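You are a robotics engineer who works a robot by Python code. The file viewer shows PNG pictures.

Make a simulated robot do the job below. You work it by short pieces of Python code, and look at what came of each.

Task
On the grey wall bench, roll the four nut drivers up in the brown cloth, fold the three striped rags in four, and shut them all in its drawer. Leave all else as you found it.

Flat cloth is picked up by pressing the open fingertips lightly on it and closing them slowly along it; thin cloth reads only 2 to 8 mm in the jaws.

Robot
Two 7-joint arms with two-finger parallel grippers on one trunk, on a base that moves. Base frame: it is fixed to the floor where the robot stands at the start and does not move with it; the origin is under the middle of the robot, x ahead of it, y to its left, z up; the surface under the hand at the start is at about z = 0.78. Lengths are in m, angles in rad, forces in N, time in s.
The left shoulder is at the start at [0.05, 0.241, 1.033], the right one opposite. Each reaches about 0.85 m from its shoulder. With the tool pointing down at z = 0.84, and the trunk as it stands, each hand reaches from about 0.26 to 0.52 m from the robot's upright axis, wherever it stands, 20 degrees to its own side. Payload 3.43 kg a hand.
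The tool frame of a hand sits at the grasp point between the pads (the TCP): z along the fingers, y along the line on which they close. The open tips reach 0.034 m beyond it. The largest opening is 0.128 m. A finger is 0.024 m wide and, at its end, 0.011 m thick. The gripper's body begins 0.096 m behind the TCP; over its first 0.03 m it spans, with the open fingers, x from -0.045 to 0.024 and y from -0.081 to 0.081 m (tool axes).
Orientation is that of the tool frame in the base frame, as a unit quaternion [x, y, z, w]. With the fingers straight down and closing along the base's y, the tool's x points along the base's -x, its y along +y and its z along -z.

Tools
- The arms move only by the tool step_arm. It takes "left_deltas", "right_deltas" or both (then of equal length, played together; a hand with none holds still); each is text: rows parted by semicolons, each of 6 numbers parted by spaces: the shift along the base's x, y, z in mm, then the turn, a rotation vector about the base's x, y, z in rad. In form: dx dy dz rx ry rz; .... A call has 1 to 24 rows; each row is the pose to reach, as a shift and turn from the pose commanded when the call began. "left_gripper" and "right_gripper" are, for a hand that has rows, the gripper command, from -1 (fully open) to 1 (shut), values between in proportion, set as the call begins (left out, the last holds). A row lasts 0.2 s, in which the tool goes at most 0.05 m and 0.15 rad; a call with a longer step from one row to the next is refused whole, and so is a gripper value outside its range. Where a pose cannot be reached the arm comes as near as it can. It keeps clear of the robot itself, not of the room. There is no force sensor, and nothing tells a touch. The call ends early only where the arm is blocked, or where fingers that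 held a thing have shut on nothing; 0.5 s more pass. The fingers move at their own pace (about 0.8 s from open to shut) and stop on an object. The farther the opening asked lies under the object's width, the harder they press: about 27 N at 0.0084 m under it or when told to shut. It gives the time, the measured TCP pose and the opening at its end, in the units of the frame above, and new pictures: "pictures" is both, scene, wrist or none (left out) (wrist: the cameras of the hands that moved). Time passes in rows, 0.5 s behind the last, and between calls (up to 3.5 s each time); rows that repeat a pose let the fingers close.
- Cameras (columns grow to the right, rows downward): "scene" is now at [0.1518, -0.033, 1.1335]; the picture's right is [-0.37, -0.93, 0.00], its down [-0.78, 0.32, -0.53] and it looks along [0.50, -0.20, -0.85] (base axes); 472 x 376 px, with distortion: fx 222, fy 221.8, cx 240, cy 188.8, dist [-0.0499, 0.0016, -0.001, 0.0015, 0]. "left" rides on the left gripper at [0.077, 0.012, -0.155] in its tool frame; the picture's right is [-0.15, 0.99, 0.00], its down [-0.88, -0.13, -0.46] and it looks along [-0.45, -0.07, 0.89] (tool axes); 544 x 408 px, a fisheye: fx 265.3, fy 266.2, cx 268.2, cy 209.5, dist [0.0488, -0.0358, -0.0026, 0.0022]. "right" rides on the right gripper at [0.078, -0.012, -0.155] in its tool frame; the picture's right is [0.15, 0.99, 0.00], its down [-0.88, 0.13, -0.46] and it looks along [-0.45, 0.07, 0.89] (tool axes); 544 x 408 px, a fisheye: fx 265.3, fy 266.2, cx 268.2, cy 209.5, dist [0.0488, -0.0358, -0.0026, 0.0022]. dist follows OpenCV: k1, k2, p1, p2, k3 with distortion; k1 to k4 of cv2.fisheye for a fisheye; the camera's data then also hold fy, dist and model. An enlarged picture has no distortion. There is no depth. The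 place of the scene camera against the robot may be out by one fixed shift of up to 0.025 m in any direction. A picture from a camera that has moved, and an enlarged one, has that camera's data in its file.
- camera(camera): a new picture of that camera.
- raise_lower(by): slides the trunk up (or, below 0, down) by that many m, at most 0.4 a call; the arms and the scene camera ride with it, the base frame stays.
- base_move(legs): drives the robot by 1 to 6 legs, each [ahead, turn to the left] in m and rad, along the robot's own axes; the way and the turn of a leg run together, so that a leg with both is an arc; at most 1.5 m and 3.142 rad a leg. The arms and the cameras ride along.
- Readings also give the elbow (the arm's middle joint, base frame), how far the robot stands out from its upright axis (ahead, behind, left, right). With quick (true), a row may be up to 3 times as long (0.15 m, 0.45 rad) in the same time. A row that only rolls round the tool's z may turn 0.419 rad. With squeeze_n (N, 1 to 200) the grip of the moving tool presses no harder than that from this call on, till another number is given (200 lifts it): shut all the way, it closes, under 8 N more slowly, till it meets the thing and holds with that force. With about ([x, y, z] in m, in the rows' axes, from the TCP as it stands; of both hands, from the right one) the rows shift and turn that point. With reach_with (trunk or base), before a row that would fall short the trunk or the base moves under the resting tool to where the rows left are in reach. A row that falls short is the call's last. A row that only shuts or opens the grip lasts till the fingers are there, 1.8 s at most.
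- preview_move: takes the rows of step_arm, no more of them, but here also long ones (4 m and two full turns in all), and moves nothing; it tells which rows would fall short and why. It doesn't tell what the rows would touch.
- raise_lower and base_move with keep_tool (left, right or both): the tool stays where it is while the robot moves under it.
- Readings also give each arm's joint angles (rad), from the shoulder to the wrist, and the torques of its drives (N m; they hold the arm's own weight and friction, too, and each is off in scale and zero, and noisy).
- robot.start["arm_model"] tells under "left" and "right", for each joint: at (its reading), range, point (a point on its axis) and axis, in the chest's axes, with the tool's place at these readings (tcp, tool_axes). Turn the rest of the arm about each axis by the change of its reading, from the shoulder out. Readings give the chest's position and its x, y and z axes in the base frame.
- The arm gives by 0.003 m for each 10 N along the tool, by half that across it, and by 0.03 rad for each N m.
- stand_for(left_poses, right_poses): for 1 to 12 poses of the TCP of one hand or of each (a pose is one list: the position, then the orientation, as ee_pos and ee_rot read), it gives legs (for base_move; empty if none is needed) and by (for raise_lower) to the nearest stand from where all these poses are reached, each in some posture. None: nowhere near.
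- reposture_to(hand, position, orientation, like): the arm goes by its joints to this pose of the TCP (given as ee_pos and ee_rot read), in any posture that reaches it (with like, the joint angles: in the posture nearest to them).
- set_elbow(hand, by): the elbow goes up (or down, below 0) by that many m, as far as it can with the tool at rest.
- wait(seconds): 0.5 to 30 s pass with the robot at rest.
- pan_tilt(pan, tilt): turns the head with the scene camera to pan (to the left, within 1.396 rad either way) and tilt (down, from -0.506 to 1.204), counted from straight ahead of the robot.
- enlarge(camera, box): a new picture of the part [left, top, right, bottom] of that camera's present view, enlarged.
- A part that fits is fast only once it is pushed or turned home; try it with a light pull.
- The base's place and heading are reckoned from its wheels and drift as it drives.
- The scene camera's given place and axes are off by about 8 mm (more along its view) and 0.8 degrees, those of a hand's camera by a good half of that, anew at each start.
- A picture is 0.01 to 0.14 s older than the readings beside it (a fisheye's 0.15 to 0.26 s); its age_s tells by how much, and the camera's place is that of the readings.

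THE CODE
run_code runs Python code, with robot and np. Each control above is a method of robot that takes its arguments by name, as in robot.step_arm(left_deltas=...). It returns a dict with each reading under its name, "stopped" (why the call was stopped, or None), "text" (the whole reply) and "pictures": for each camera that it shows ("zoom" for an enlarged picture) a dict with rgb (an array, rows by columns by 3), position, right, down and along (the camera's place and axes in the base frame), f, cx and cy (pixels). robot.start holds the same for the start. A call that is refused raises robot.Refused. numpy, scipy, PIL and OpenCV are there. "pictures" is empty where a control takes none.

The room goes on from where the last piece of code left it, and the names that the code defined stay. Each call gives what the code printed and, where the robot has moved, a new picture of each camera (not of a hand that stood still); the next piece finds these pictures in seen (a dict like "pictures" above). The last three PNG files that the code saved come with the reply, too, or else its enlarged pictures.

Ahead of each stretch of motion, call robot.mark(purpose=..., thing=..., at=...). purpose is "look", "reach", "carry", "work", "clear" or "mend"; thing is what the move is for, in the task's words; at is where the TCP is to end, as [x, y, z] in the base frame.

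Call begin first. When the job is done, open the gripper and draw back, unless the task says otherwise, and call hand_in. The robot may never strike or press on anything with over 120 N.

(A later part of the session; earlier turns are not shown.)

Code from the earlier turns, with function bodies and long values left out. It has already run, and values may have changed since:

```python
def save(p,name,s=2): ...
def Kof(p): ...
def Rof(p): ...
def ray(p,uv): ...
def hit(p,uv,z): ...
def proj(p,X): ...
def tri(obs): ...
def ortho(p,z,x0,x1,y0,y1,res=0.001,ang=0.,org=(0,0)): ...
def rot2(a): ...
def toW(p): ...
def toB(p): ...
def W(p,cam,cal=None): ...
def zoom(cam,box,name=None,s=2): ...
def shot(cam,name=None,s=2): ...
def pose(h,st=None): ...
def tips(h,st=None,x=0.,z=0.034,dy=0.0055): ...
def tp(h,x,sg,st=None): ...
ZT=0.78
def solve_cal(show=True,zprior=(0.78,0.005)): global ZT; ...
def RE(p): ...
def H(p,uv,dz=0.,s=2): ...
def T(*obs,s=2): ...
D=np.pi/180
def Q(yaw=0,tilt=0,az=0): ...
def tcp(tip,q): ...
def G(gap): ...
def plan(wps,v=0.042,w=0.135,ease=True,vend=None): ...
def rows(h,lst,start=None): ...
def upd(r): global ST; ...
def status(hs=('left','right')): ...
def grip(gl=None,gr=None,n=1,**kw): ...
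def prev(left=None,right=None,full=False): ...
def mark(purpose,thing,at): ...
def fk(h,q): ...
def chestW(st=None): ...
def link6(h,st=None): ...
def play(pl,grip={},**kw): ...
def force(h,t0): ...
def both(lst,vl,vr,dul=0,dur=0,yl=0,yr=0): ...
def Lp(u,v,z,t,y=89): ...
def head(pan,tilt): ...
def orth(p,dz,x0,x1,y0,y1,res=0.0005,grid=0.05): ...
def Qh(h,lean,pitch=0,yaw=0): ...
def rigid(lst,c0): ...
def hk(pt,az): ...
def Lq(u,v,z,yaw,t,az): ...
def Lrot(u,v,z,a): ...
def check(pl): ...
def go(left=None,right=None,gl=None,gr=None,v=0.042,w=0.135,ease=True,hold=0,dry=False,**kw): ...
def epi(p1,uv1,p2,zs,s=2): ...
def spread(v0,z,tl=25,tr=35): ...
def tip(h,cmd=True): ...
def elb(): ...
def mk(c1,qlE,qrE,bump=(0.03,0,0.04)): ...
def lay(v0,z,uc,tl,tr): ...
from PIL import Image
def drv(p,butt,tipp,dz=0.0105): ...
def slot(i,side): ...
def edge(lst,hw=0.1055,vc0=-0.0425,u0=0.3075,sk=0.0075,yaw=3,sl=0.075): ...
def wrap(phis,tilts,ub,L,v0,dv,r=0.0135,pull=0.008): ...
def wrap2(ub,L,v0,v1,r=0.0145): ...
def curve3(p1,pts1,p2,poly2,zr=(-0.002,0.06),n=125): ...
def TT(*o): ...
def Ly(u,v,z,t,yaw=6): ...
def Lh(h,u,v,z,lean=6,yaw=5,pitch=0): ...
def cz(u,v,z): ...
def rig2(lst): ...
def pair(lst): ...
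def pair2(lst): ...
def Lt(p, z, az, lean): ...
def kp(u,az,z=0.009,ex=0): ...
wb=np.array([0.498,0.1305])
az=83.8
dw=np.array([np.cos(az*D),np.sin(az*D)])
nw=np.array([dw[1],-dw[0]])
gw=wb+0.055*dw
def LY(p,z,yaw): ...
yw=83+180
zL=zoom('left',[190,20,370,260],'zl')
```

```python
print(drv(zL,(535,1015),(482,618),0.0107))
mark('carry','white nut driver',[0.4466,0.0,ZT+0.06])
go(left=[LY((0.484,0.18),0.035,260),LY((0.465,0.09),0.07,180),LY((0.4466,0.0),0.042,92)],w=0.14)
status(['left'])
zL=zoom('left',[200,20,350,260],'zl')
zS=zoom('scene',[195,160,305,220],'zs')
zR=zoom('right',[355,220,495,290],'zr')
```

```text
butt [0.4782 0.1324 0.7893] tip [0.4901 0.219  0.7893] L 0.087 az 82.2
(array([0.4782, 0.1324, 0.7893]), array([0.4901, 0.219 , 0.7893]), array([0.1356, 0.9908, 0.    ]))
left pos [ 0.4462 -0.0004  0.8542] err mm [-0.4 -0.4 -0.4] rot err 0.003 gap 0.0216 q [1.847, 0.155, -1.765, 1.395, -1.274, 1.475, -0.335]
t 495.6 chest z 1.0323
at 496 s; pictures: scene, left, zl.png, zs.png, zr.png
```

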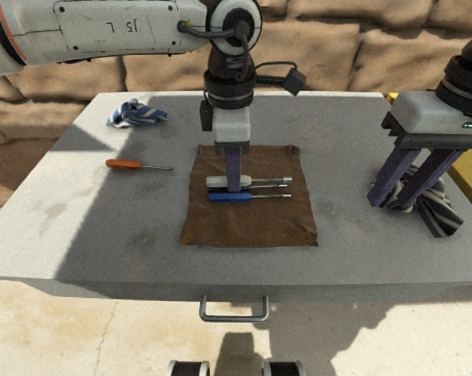

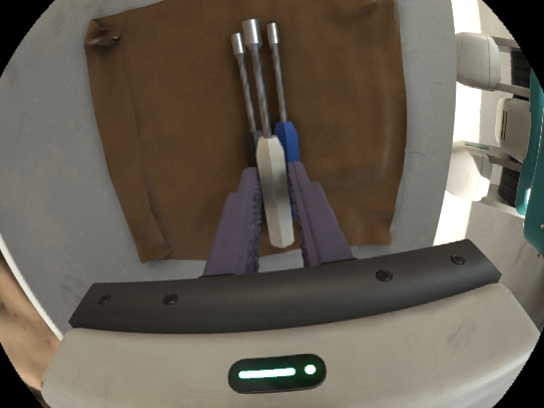

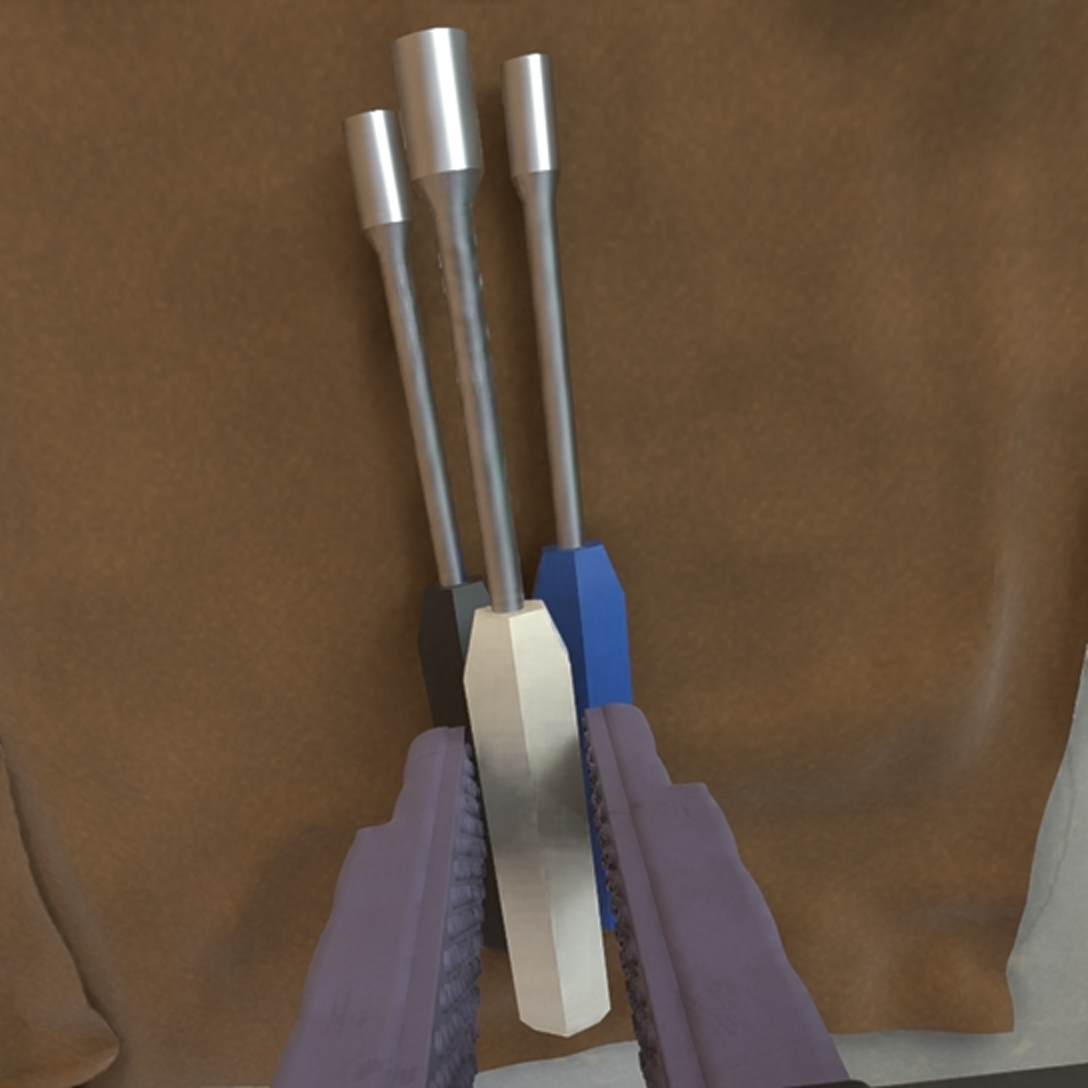

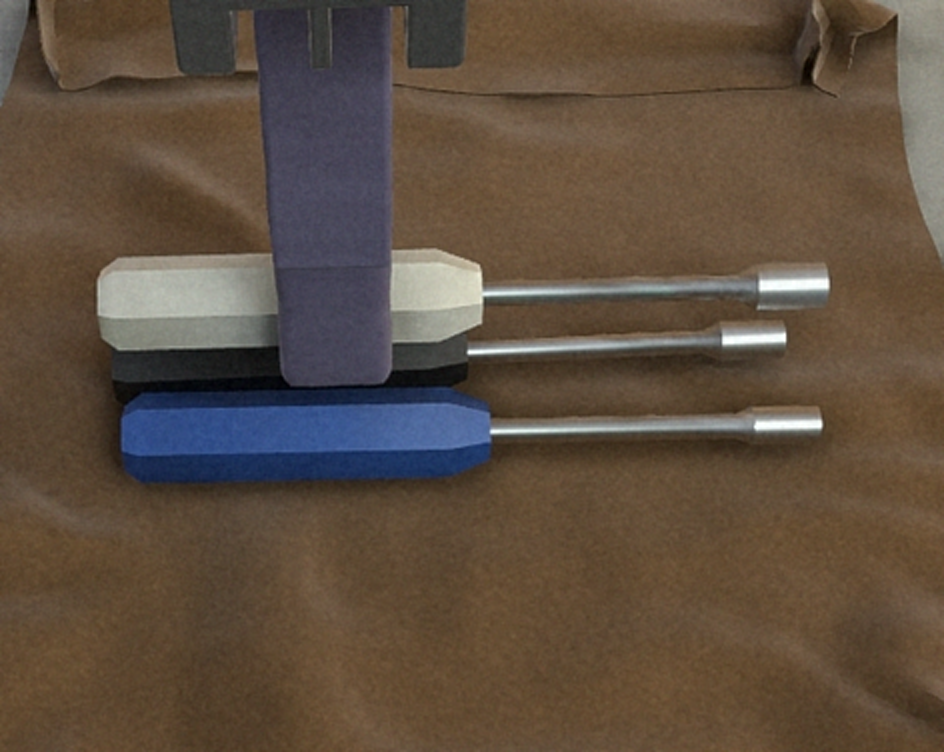

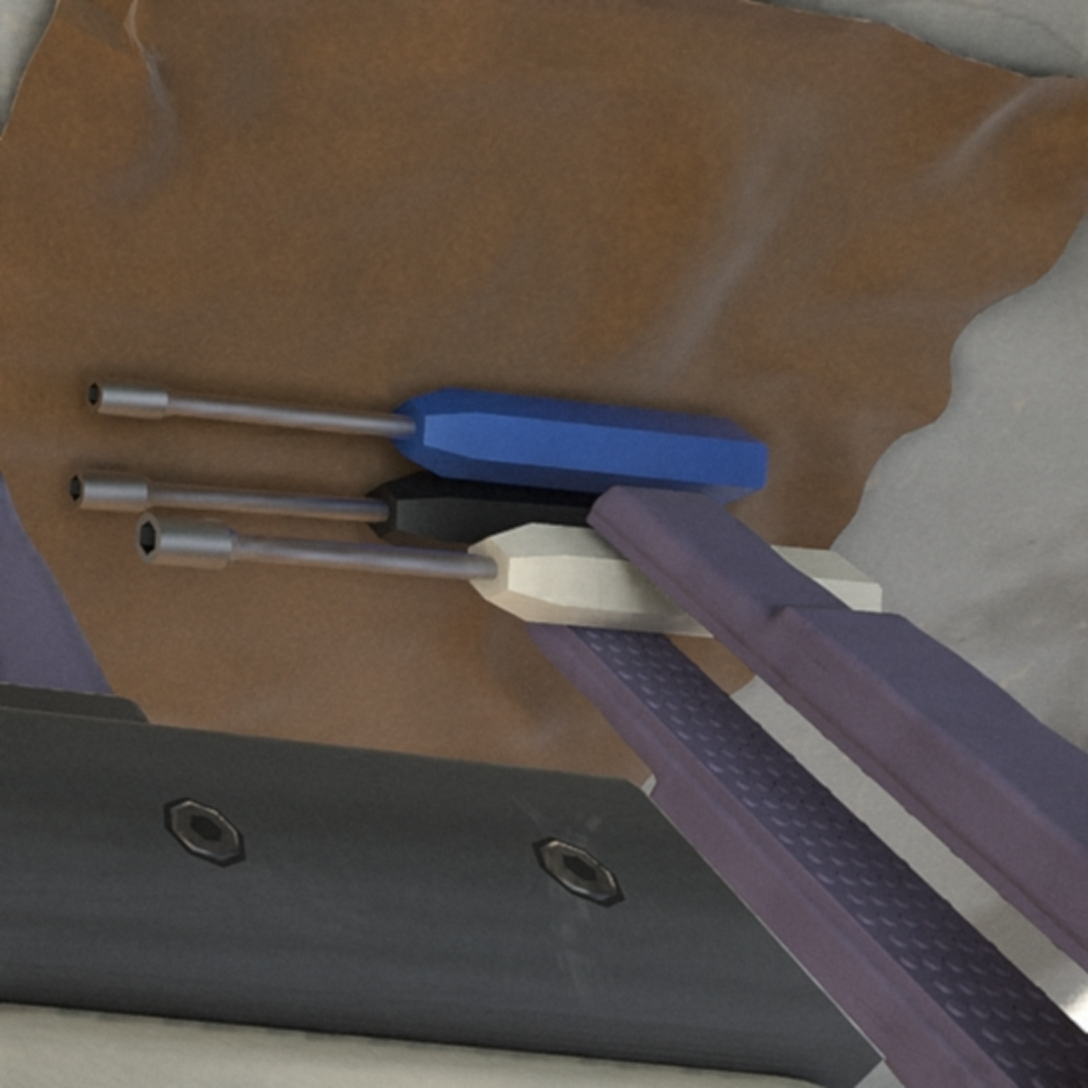

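```python
for n,a,b_,c in [('white tip',(430,33),(829,285),(148,538)),('blue tip',(525,58),(821,420),(94,395)),('black tip',(367,114),(785,337),(76,489)),('white neck',(508,607),(483,293),(493,567)),('blue neck',(570,545),(490,428),(413,427)),('black neck',(453,582),(468,350),(386,510))]:
    print(n,TT((zL,a),(zS,b_),(zR,c)),'LS',TT((zL,a),(zS,b_))[0])
```

```text
white tip (array([ 0.4502, -0.1139,  0.047 ]), array([1.6, 1.3, 1.4])) LS [ 0.4497 -0.1138  0.0465]
blue tip (array([ 0.4367, -0.1168,  0.0121]), array([1.7, 0.6, 1.3])) LS [ 0.4356 -0.1158  0.0141]
black tip (array([ 0.4644, -0.112 ,  0.0117]), array([1.4, 0.3, 1.2])) LS [ 0.4633 -0.1113  0.013 ]
white neck (array([ 0.4476, -0.0335,  0.0474]), array([1.1, 1.1, 0.5])) LS [ 0.4473 -0.0334  0.0473]
blue neck (array([ 0.4348, -0.0366,  0.0123]), array([0.6, 0.3, 0.3])) LS [ 0.4345 -0.0365  0.0129]
black neck (array([ 0.4597, -0.032 ,  0.0124]), array([0.7, 0.3, 0.5])) LS [ 0.4592 -0.0319  0.0133]
at 496 s; pictures: none, as the robot has not moved
```

```python
mark('carry','white nut driver',[0.4465,0.0,ZT+0.059])
go(left=[LY((0.4465,0.0),0.030,92),LY((0.4464,0.0),0.0253,92)],v=[0.012,0.004])
mark('clear','white nut driver',[0.4465,0.0,ZT+0.09])
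grip(gl=0.028,squeeze_n=200)
ob=np.array([0.5265,0.2227]);azo=-97.3;do=np.array([np.cos(azo*D),np.sin(azo*D)])
go_=ob+0.0215*do
go(left=[LY((0.4465,0.0),0.05,92)],v=0.02,ease=False)
mark('reach','orange nut driver',[go_[0],go_[1],ZT+0.04])
go(left=[LY((0.47,0.07),0.075,89),LY(go_,0.04,azo+180)])
status(['left'])
zL=zoom('left',[200,80,350,280],'zl')
zS=zoom('scene',[195,160,305,220],'zs')
zR=zoom('right',[355,220,495,290],'zr')
```

```text
left pos [0.5242 0.2018 0.8522] err mm [ 0.5  0.4 -0.4] rot err 0.002 gap 0.0284 q [1.819, 0.546, -1.798, 1.306, -1.339, 1.536, -0.969]
t 500.2 chest z 1.0309
at 500 s; pictures: scene, left, zl.png, zs.png, zr.png
```

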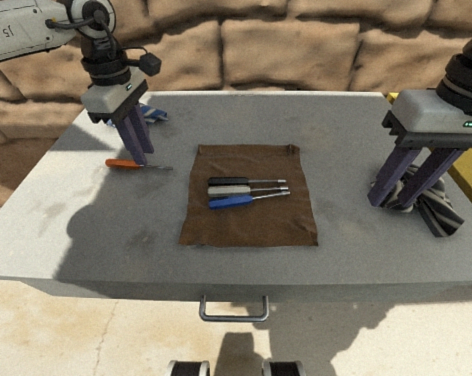

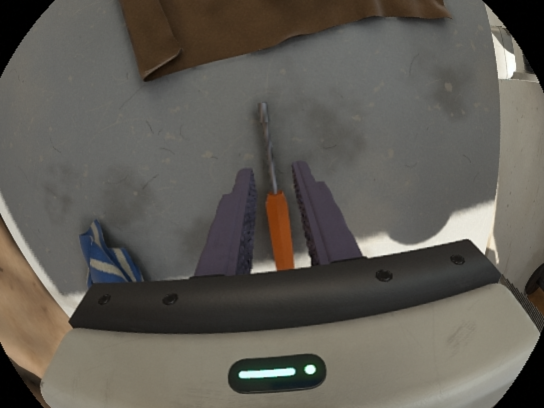

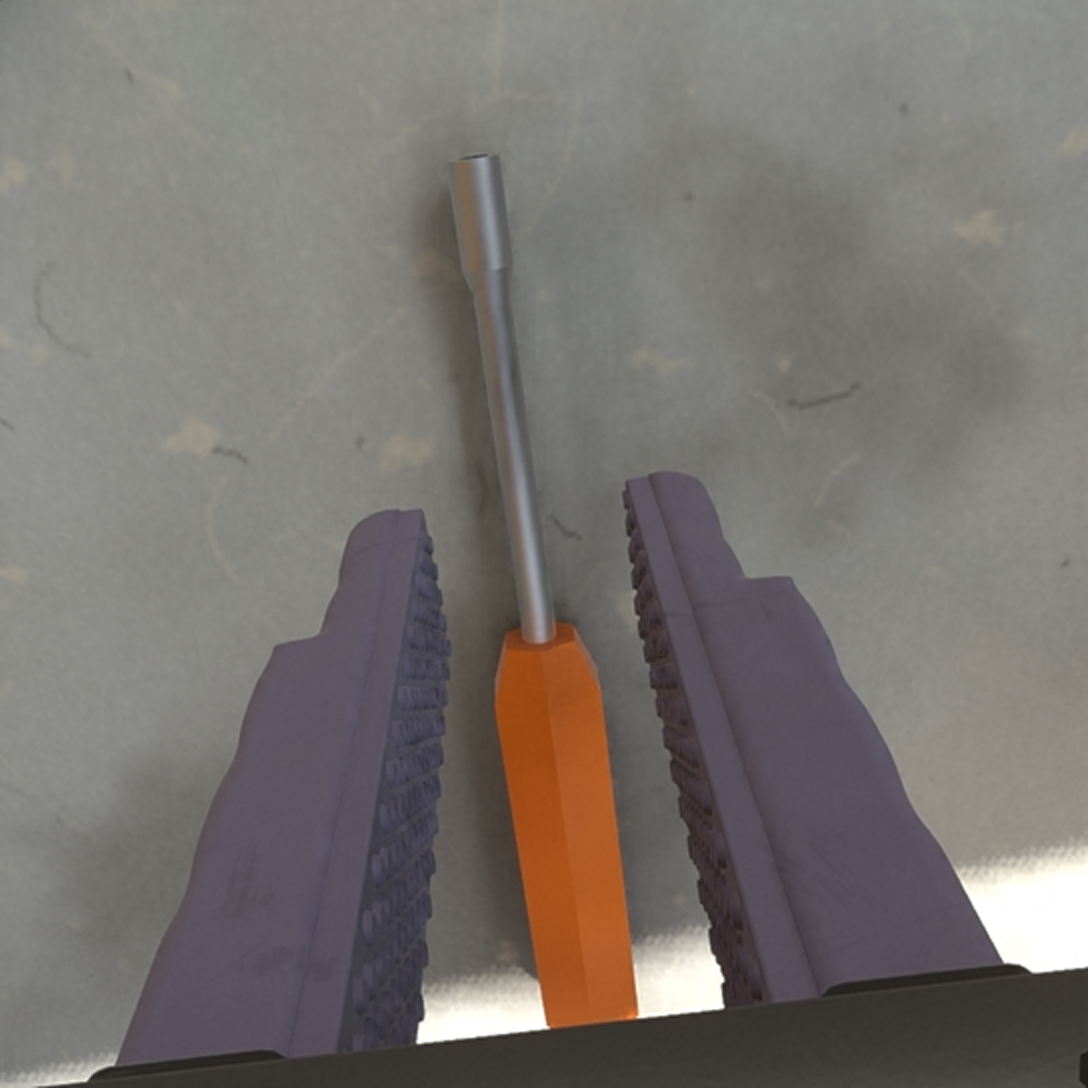

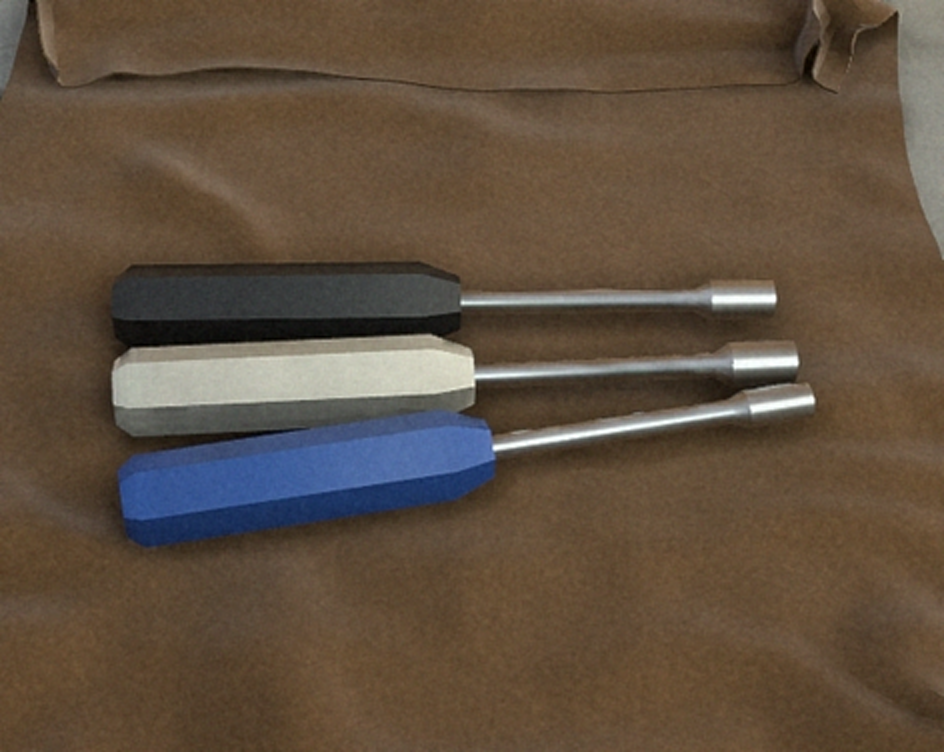

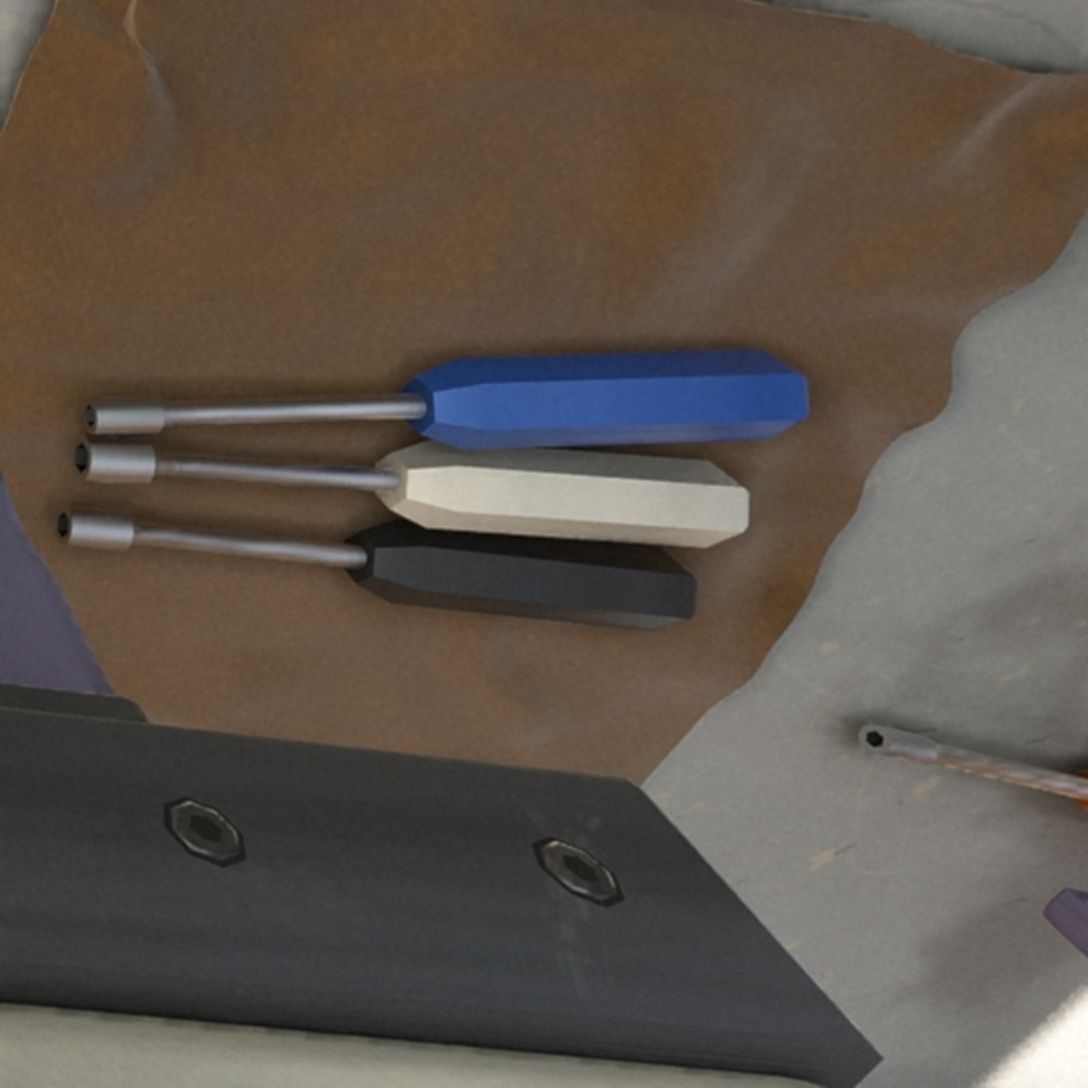

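```python
print('orange');on,ot,od=drv(zL,(540,640),(474,157),0.0107)
print('blue');drv(zS,(119,497),(815,397),0.0123)
print('white');drv(zS,(112,392),(798,358),0.0123)
print('black');drv(zS,(111,305),(776,295),0.0123)
print(TT((zS,(815,397)),(zR,(90,418))),TT((zS,(798,358)),(zR,(82,459))),TT((zS,(776,295)),(zR,(65,526))))
print(TT((zS,(494,449)),(zR,(424,406))),TT((zS,(475,374)),(zR,(396,480))),TT((zS,(461,301)),(zR,(365,556))))
pS=shot('scene','s')
Image.fromarray(orth(pS,0.002,0.29,0.68,-0.2,0.16,0.0005)).save('o.png')
```

```text
orange
butt [0.5296 0.2278 0.7893] tip [0.5186 0.1485 0.7893] L 0.080 az -97.9
blue
butt [0.4134 0.0506 0.7909] tip [ 0.4432 -0.1164  0.7909] L 0.170 az -79.9
white
butt [0.4454 0.0553 0.7909] tip [ 0.4558 -0.1141  0.7909] L 0.170 az -86.5
black
butt [0.4744 0.0583 0.7909] tip [ 0.4771 -0.1114  0.7909] L 0.170 az -89.1
(array([ 0.4438, -0.1165,  0.0119]), array([0.2, 0.2])) (array([ 0.4562, -0.1142,  0.0118]), array([0., 0.])) (array([ 0.4771, -0.1115,  0.012 ]), array([0.2, 0.2]))
(array([ 0.4279, -0.0375,  0.0124]), array([0.5, 0.5])) (array([ 0.4508, -0.0338,  0.0122]), array([0.1, 0.1])) (array([ 0.4752, -0.0309,  0.0122]), array([0.2, 0.2]))
at 500 s; pictures: s.png, o.png
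```

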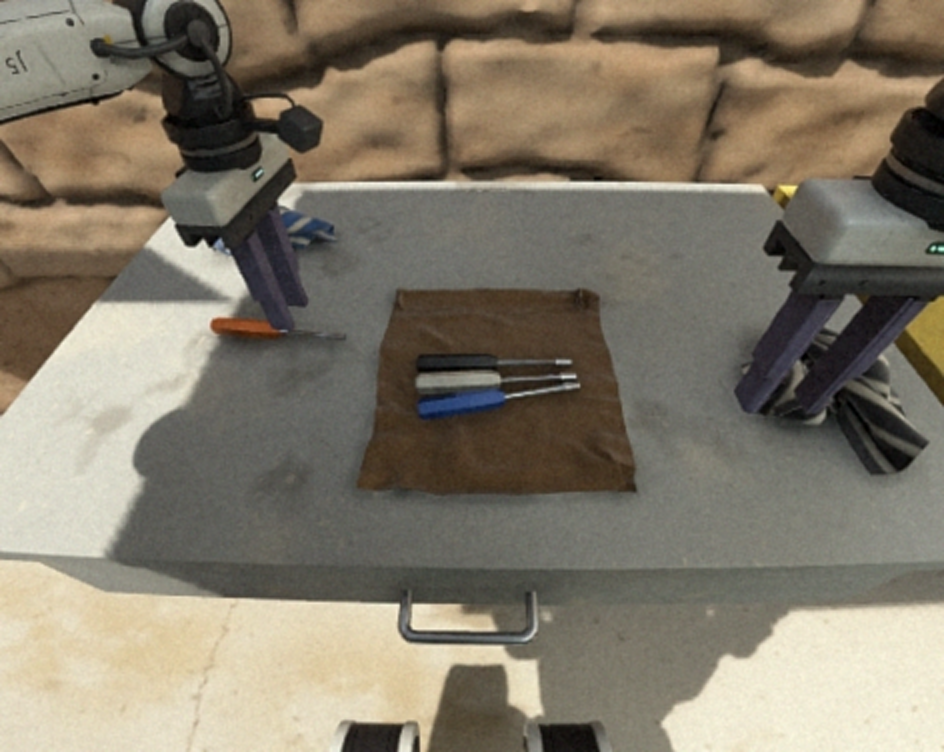

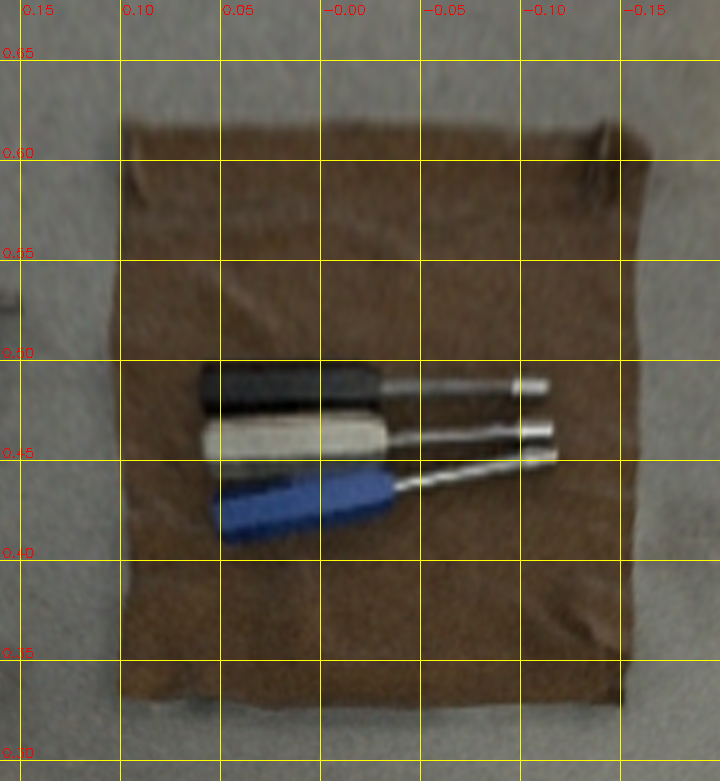

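```python
g=on[:2]-0.035*od[:2];yo=82.2
mark('reach','orange nut driver',[g[0],g[1],ZT+0.04])
go(left=[LY(g+0.008*od[:2],0.032,yo),LY(g,0.02,yo),LY(g,0.0056,yo)],gl=0.04,v=[0.025,0.015,0.012])
grip(gl=0,squeeze_n=25)
status(['left'])
mark('carry','orange nut driver',[0.5125,0.004,ZT+0.041])
go(left=[LY(g+[-0.002,-0.015],0.04,yo),LY((0.518,0.1),0.055,88),LY((0.513,0.008),0.035,90),LY((0.5125,0.004),0.018,90),LY((0.5125,0.004),0.0076,90)],v=[0.035,0.042,0.042,0.02,0.01])
mark('clear','orange nut driver',[0.51,0.004,ZT+0.07])
grip(gl=0.027,squeeze_n=200)
go(left=[LY((0.5125,0.004),0.036,90)],v=0.02,ease=False)
mark('reach','nut drivers',[0.467,0.004,ZT+0.07])
go(left=[LY((0.467,0.004),0.04,90)],gl=0.128,v=0.02)
status(['left'])
zL=zoom('left',[130,20,420,280],'zl')
zS=zoom('scene',[195,150,305,220],'zs')
zR=zoom('right',[355,220,495,290],'zr')
```

```text
left pos [0.5346 0.2627 0.8179] err mm [ 0.1  0.3 -0.3] rot err 0.003 gap 0.0216 q [1.756, 0.648, -1.813, 1.267, -1.388, 1.492, -1.114]
t 502.6 chest z 1.0309
left pos [0.4665 0.0041 0.8524] err mm [-0.5  0.1 -0.2] rot err 0.005 gap 0.1282 q [1.819, 0.14, -1.751, 1.306, -1.295, 1.499, -0.443]
t 508.4 chest z 1.0321
at 508 s; pictures: scene, left, zl.png, zs.png, zr.png
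```

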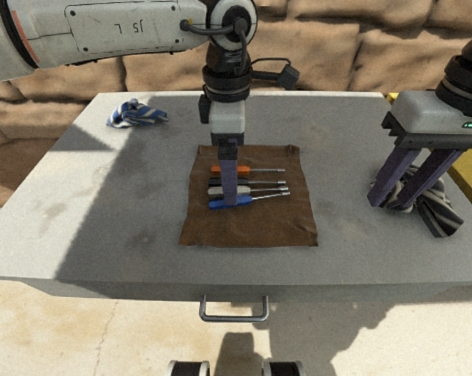

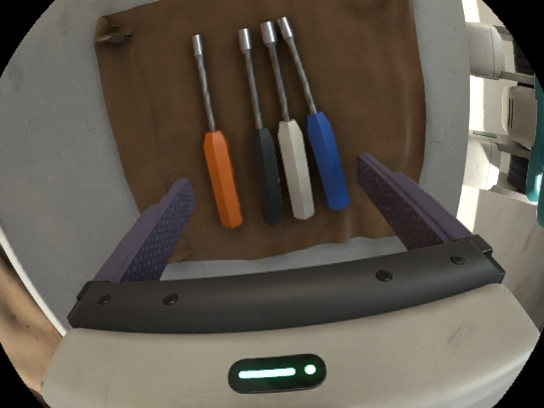

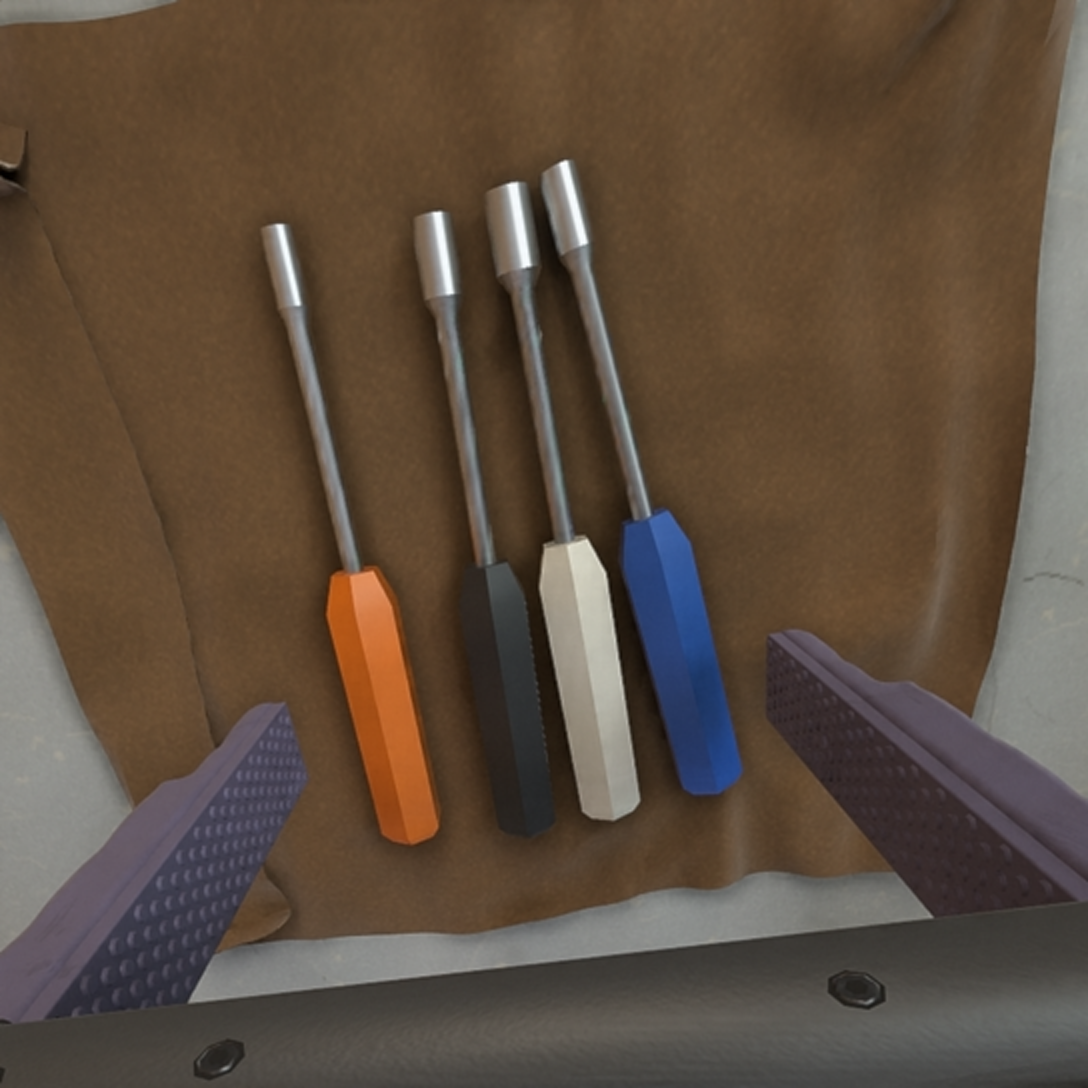

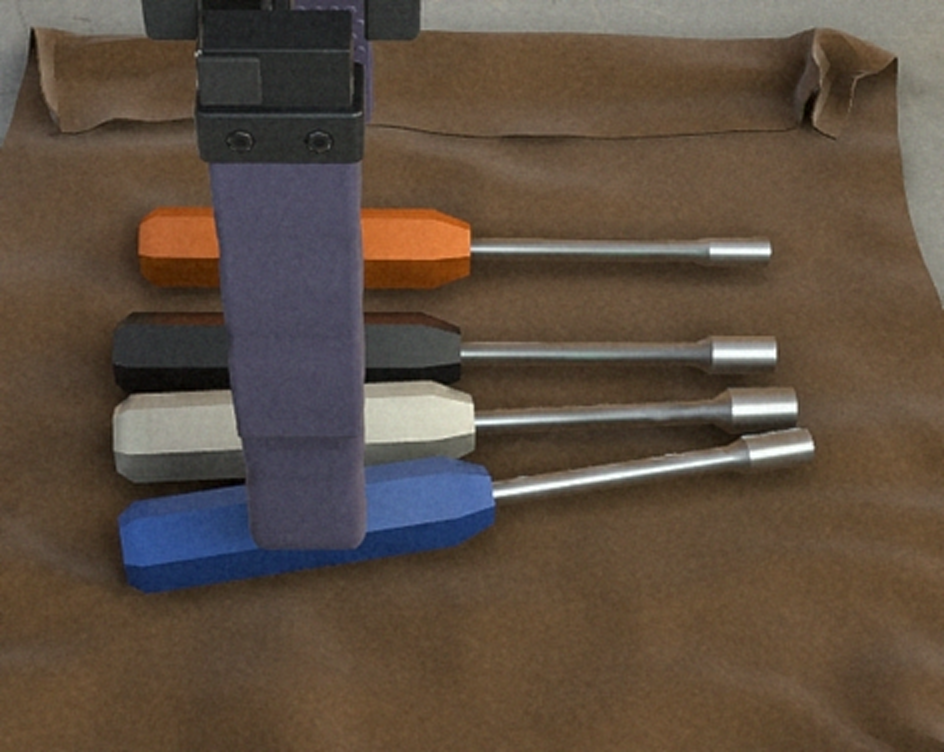

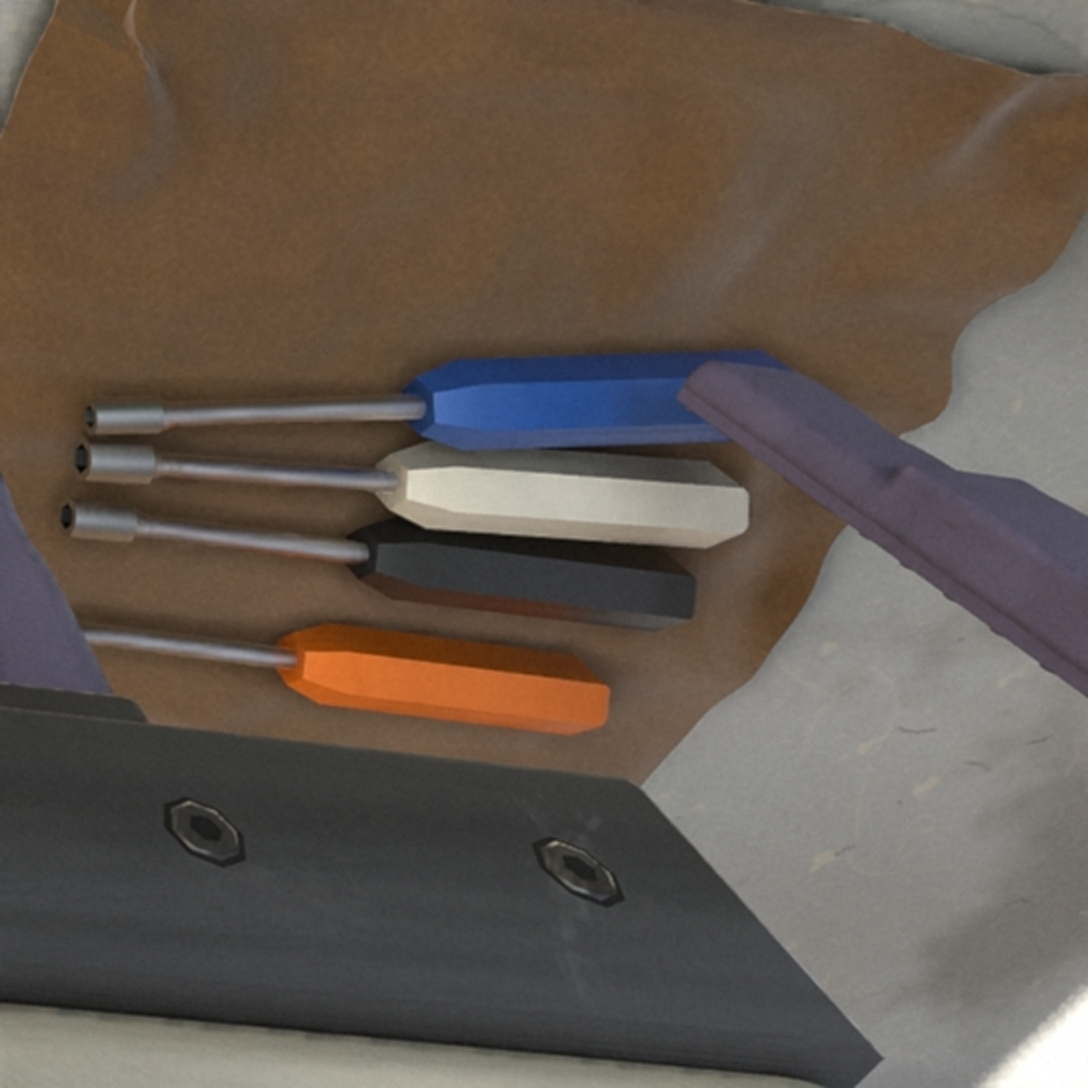

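```python
mark('work','nut drivers',[0.464,0.008,ZT+0.04])
go(left=[LY((0.4662,0.006),0.02,90),LY((0.466,0.008),0.0058,90)],v=[0.02,0.012])
go(left=[LY((0.4635,0.008),0.0058,90)],gl=0.08,v=0.0008,squeeze_n=5,hold=2)
status(['left'])
zL=zoom('left',[130,0,420,280],'zl')
zS=zoom('scene',[195,150,305,220],'zs')
zR=zoom('right',[355,220,495,290],'zr')
```

```text
left pos [0.4634 0.0086 0.8182] err mm [-0.1  0.6 -0.2] rot err 0.006 gap 0.0824 q [1.778, 0.155, -1.801, 1.344, -1.319, 1.431, -0.429]
t 514.4 chest z 1.0326
at 515 s; pictures: scene, left, zl.png, zs.png, zr.png
```

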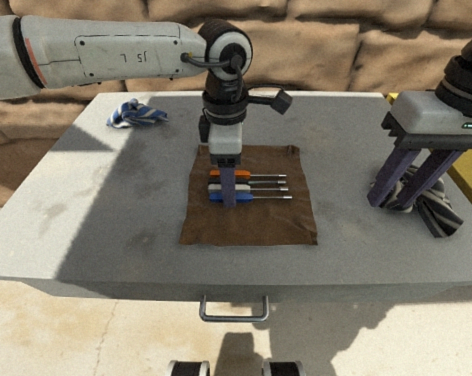

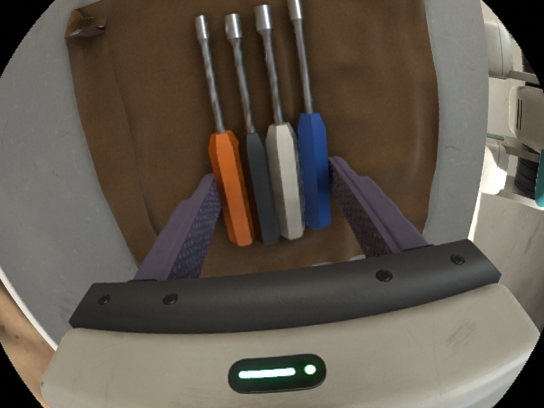

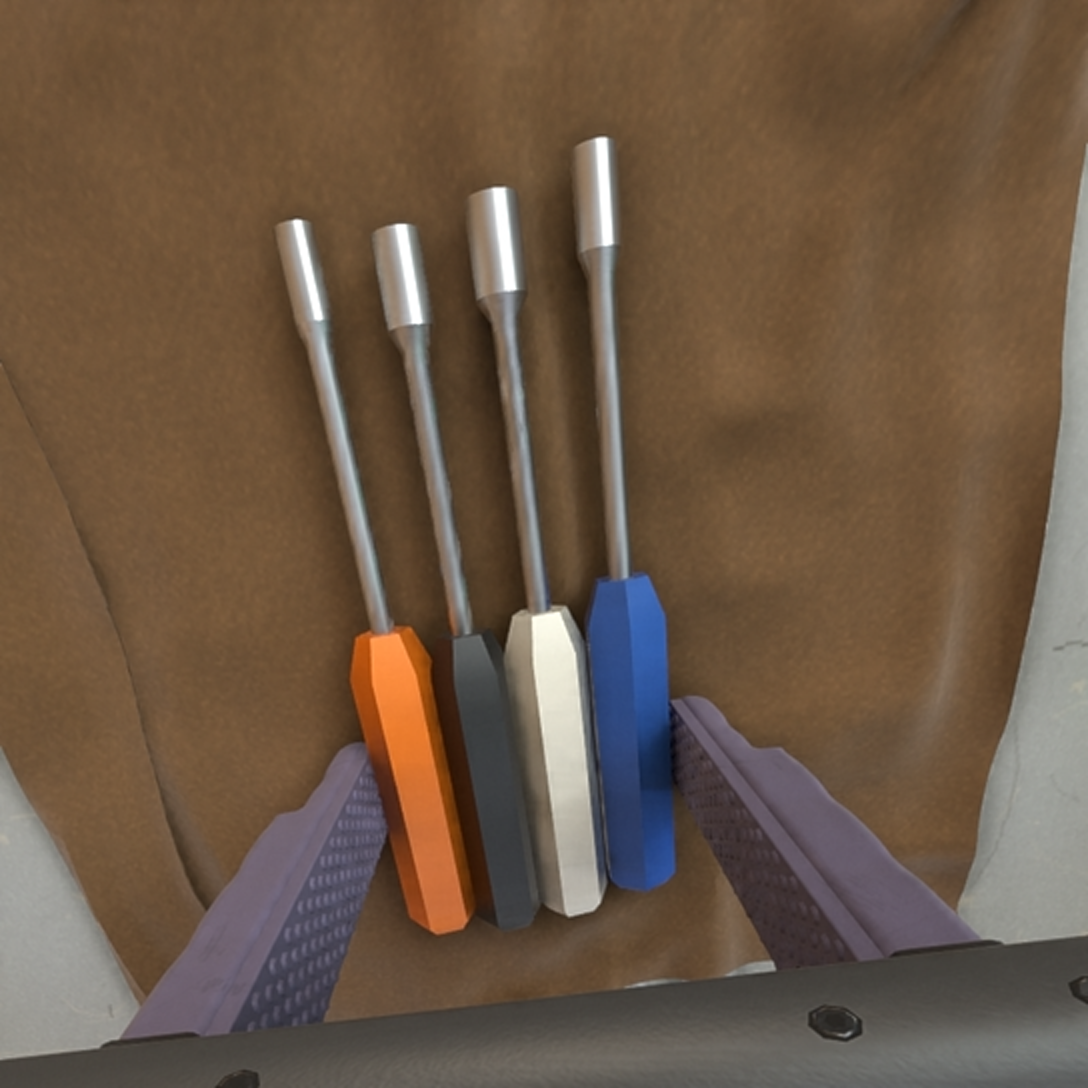

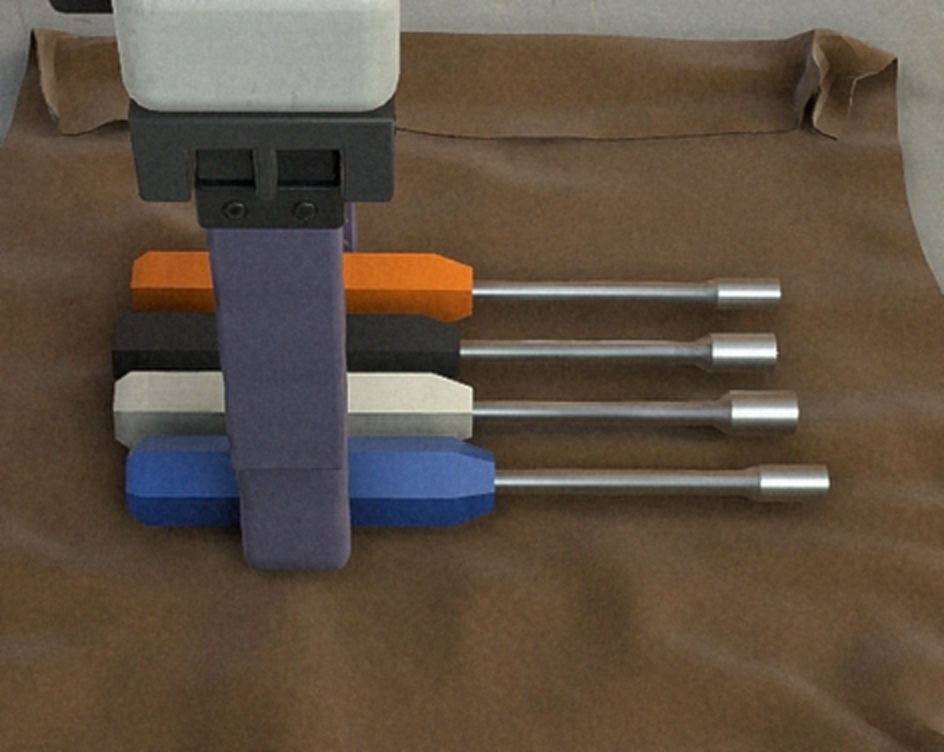

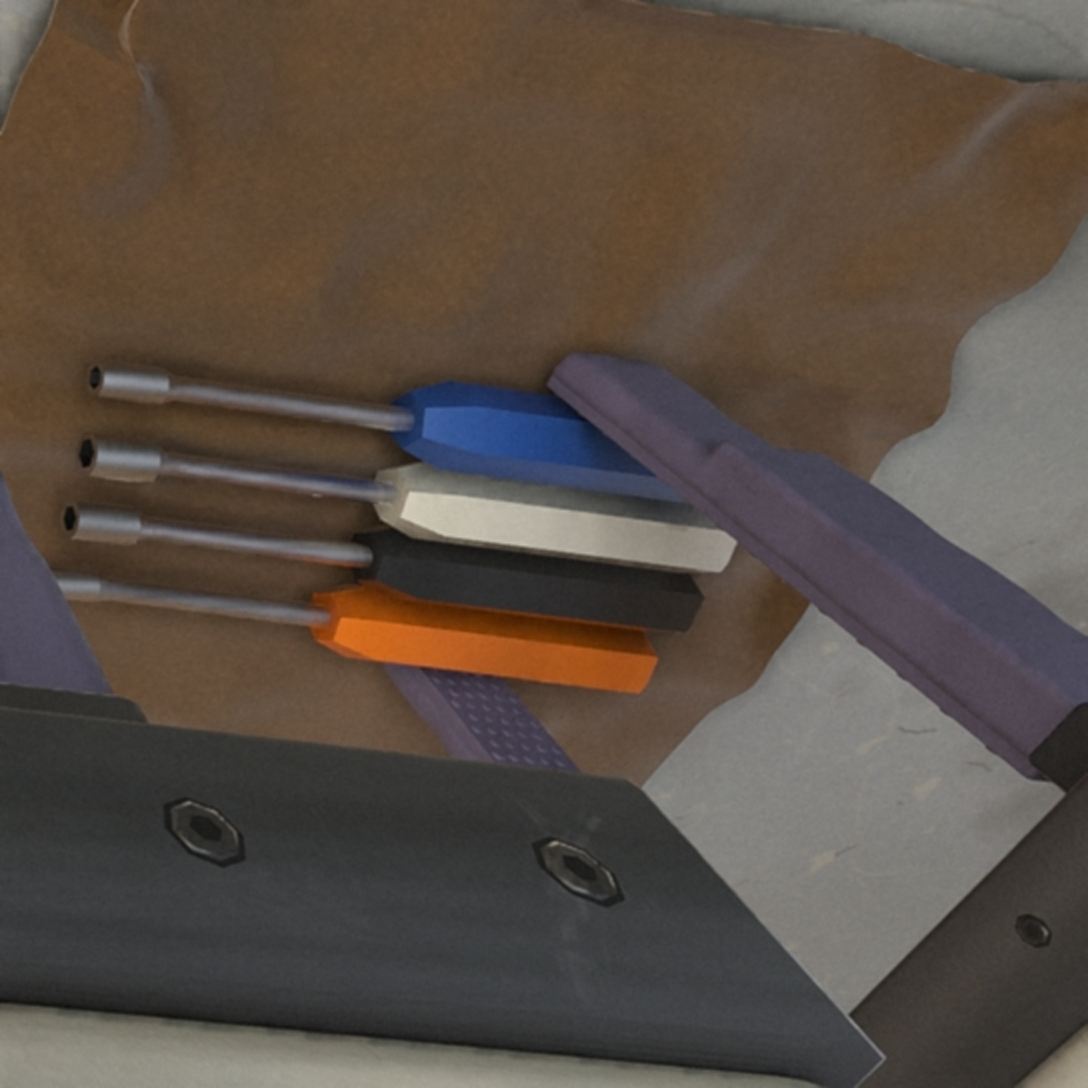

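```python
for n,a,b_,c in [('blue tip',(593,142),(829,482),(95,380)),('white tip',(491,192),(798,411),(88,455)),('black tip',(393,228),(777,350),(71,520)),('orange tip',(293,223),(780,292),None),('blue neck',(620,576),(495,482),(413,419)),('white neck',(540,609),(473,411),(394,492)),('black neck',(461,632),(460,351),(371,556)),('orange neck',(382,630),(473,291),(327,615))]:
    o=[(zL,a),(zS,b_)]+([(zR,c)] if c else [])
    print(n,TT(*o),'LS',TT((zL,a),(zS,b_))[0])
z2=zoom('right',[425,240,465,290],'z2')
```

```text
blue tip (array([ 0.433 , -0.1178,  0.0106]), array([1.5, 0.9, 1. ])) LS [ 0.4324 -0.1175  0.0109]
white tip (array([ 0.4539, -0.113 ,  0.0123]), array([1.5, 1. , 0.7])) LS [ 0.4533 -0.1126  0.0129]
black tip (array([ 0.4743, -0.1105,  0.0122]), array([1.4, 1. , 0.5])) LS [ 0.4737 -0.1101  0.013 ]
orange tip (array([ 0.4932, -0.1134,  0.0142]), array([1.1, 1.1])) LS [ 0.4932 -0.1134  0.0142]
blue neck (array([ 0.4332, -0.037 ,  0.0111]), array([1.1, 1.1, 0. ])) LS [ 0.4332 -0.037   0.011 ]
white neck (array([ 0.4541, -0.0325,  0.0125]), array([1.1, 0.8, 0.4])) LS [ 0.4539 -0.0324  0.0133]
black neck (array([ 0.4745, -0.0297,  0.0126]), array([0.9, 0.8, 0.2])) LS [ 0.4744 -0.0297  0.0129]
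orange neck (array([ 0.4942, -0.0336,  0.0139]), array([1.1, 0.8, 0.4])) LS [ 0.4937 -0.0336  0.015 ]
at 515 s; pictures: z2.png
```

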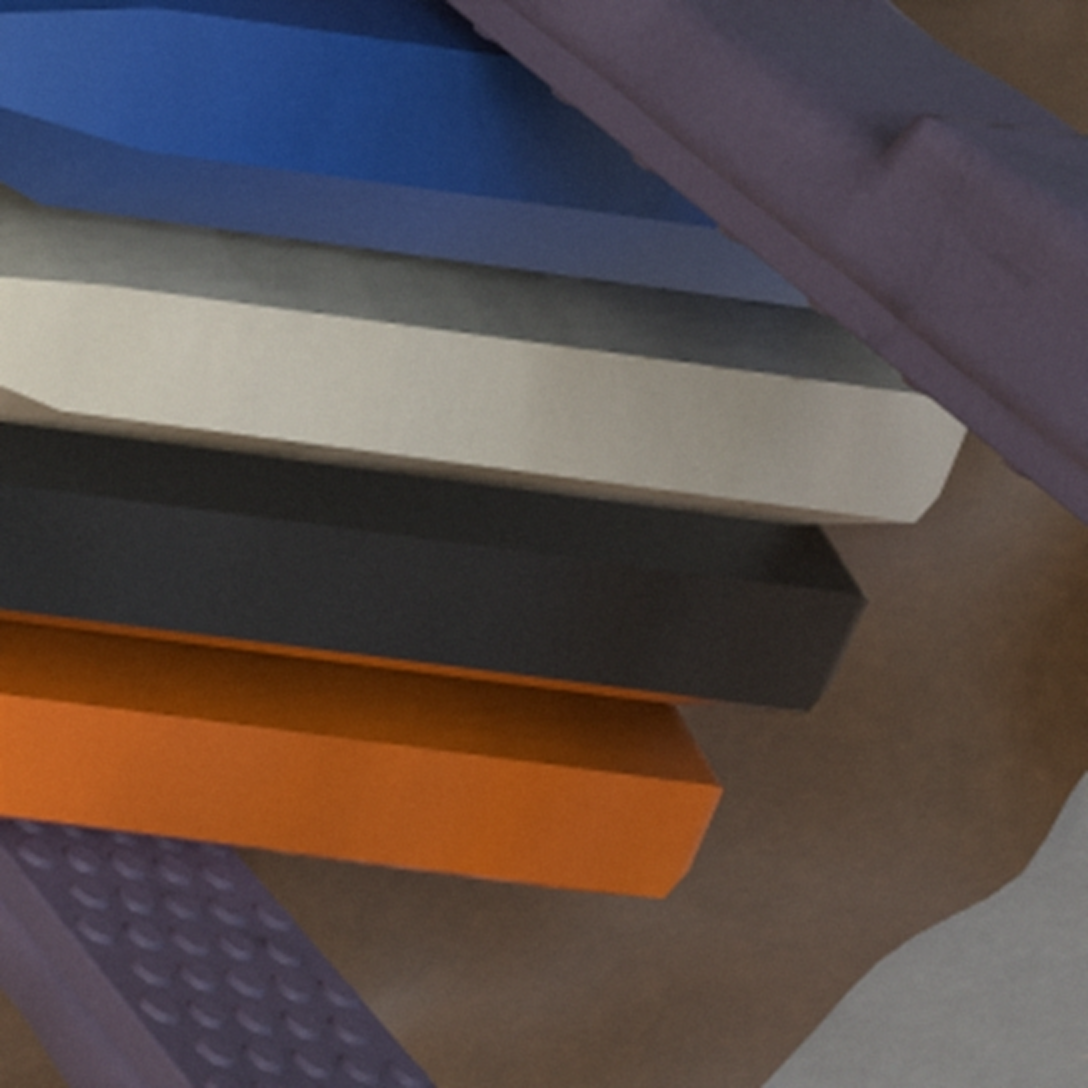

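```python
mark('clear','nut drivers',[0.464,0.008,ZT+0.07])
grip(gl=0.097,squeeze_n=5,n=2)
go(left=[LY((0.4635,0.008),0.032,90)],v=0.02,ease=False,squeeze_n=200)
mark('reach','blue nut driver',[0.43,-0.058,ZT+0.07])
go(left=[LY((0.45,-0.02),0.045,90),LY((0.431,-0.058),0.036,90)],gl=0.0135,v=0.025)
status(['left'])
zL=zoom('left',[170,70,370,280],'zl')
zS=zoom('scene',[195,150,305,220],'zs')
zR=zoom('right',[355,220,495,290],'zr')
```

```text
left pos [ 0.4311 -0.058   0.8483] err mm [ 0.1 -0.  -0.3] rot err 0.006 gap 0.014 q [1.824, -0.012, -1.747, 1.286, -1.278, 1.48, -0.305]
t 518.5 chest z 1.0326
at 519 s; pictures: scene, left, zl.png, zs.png, zr.png
```

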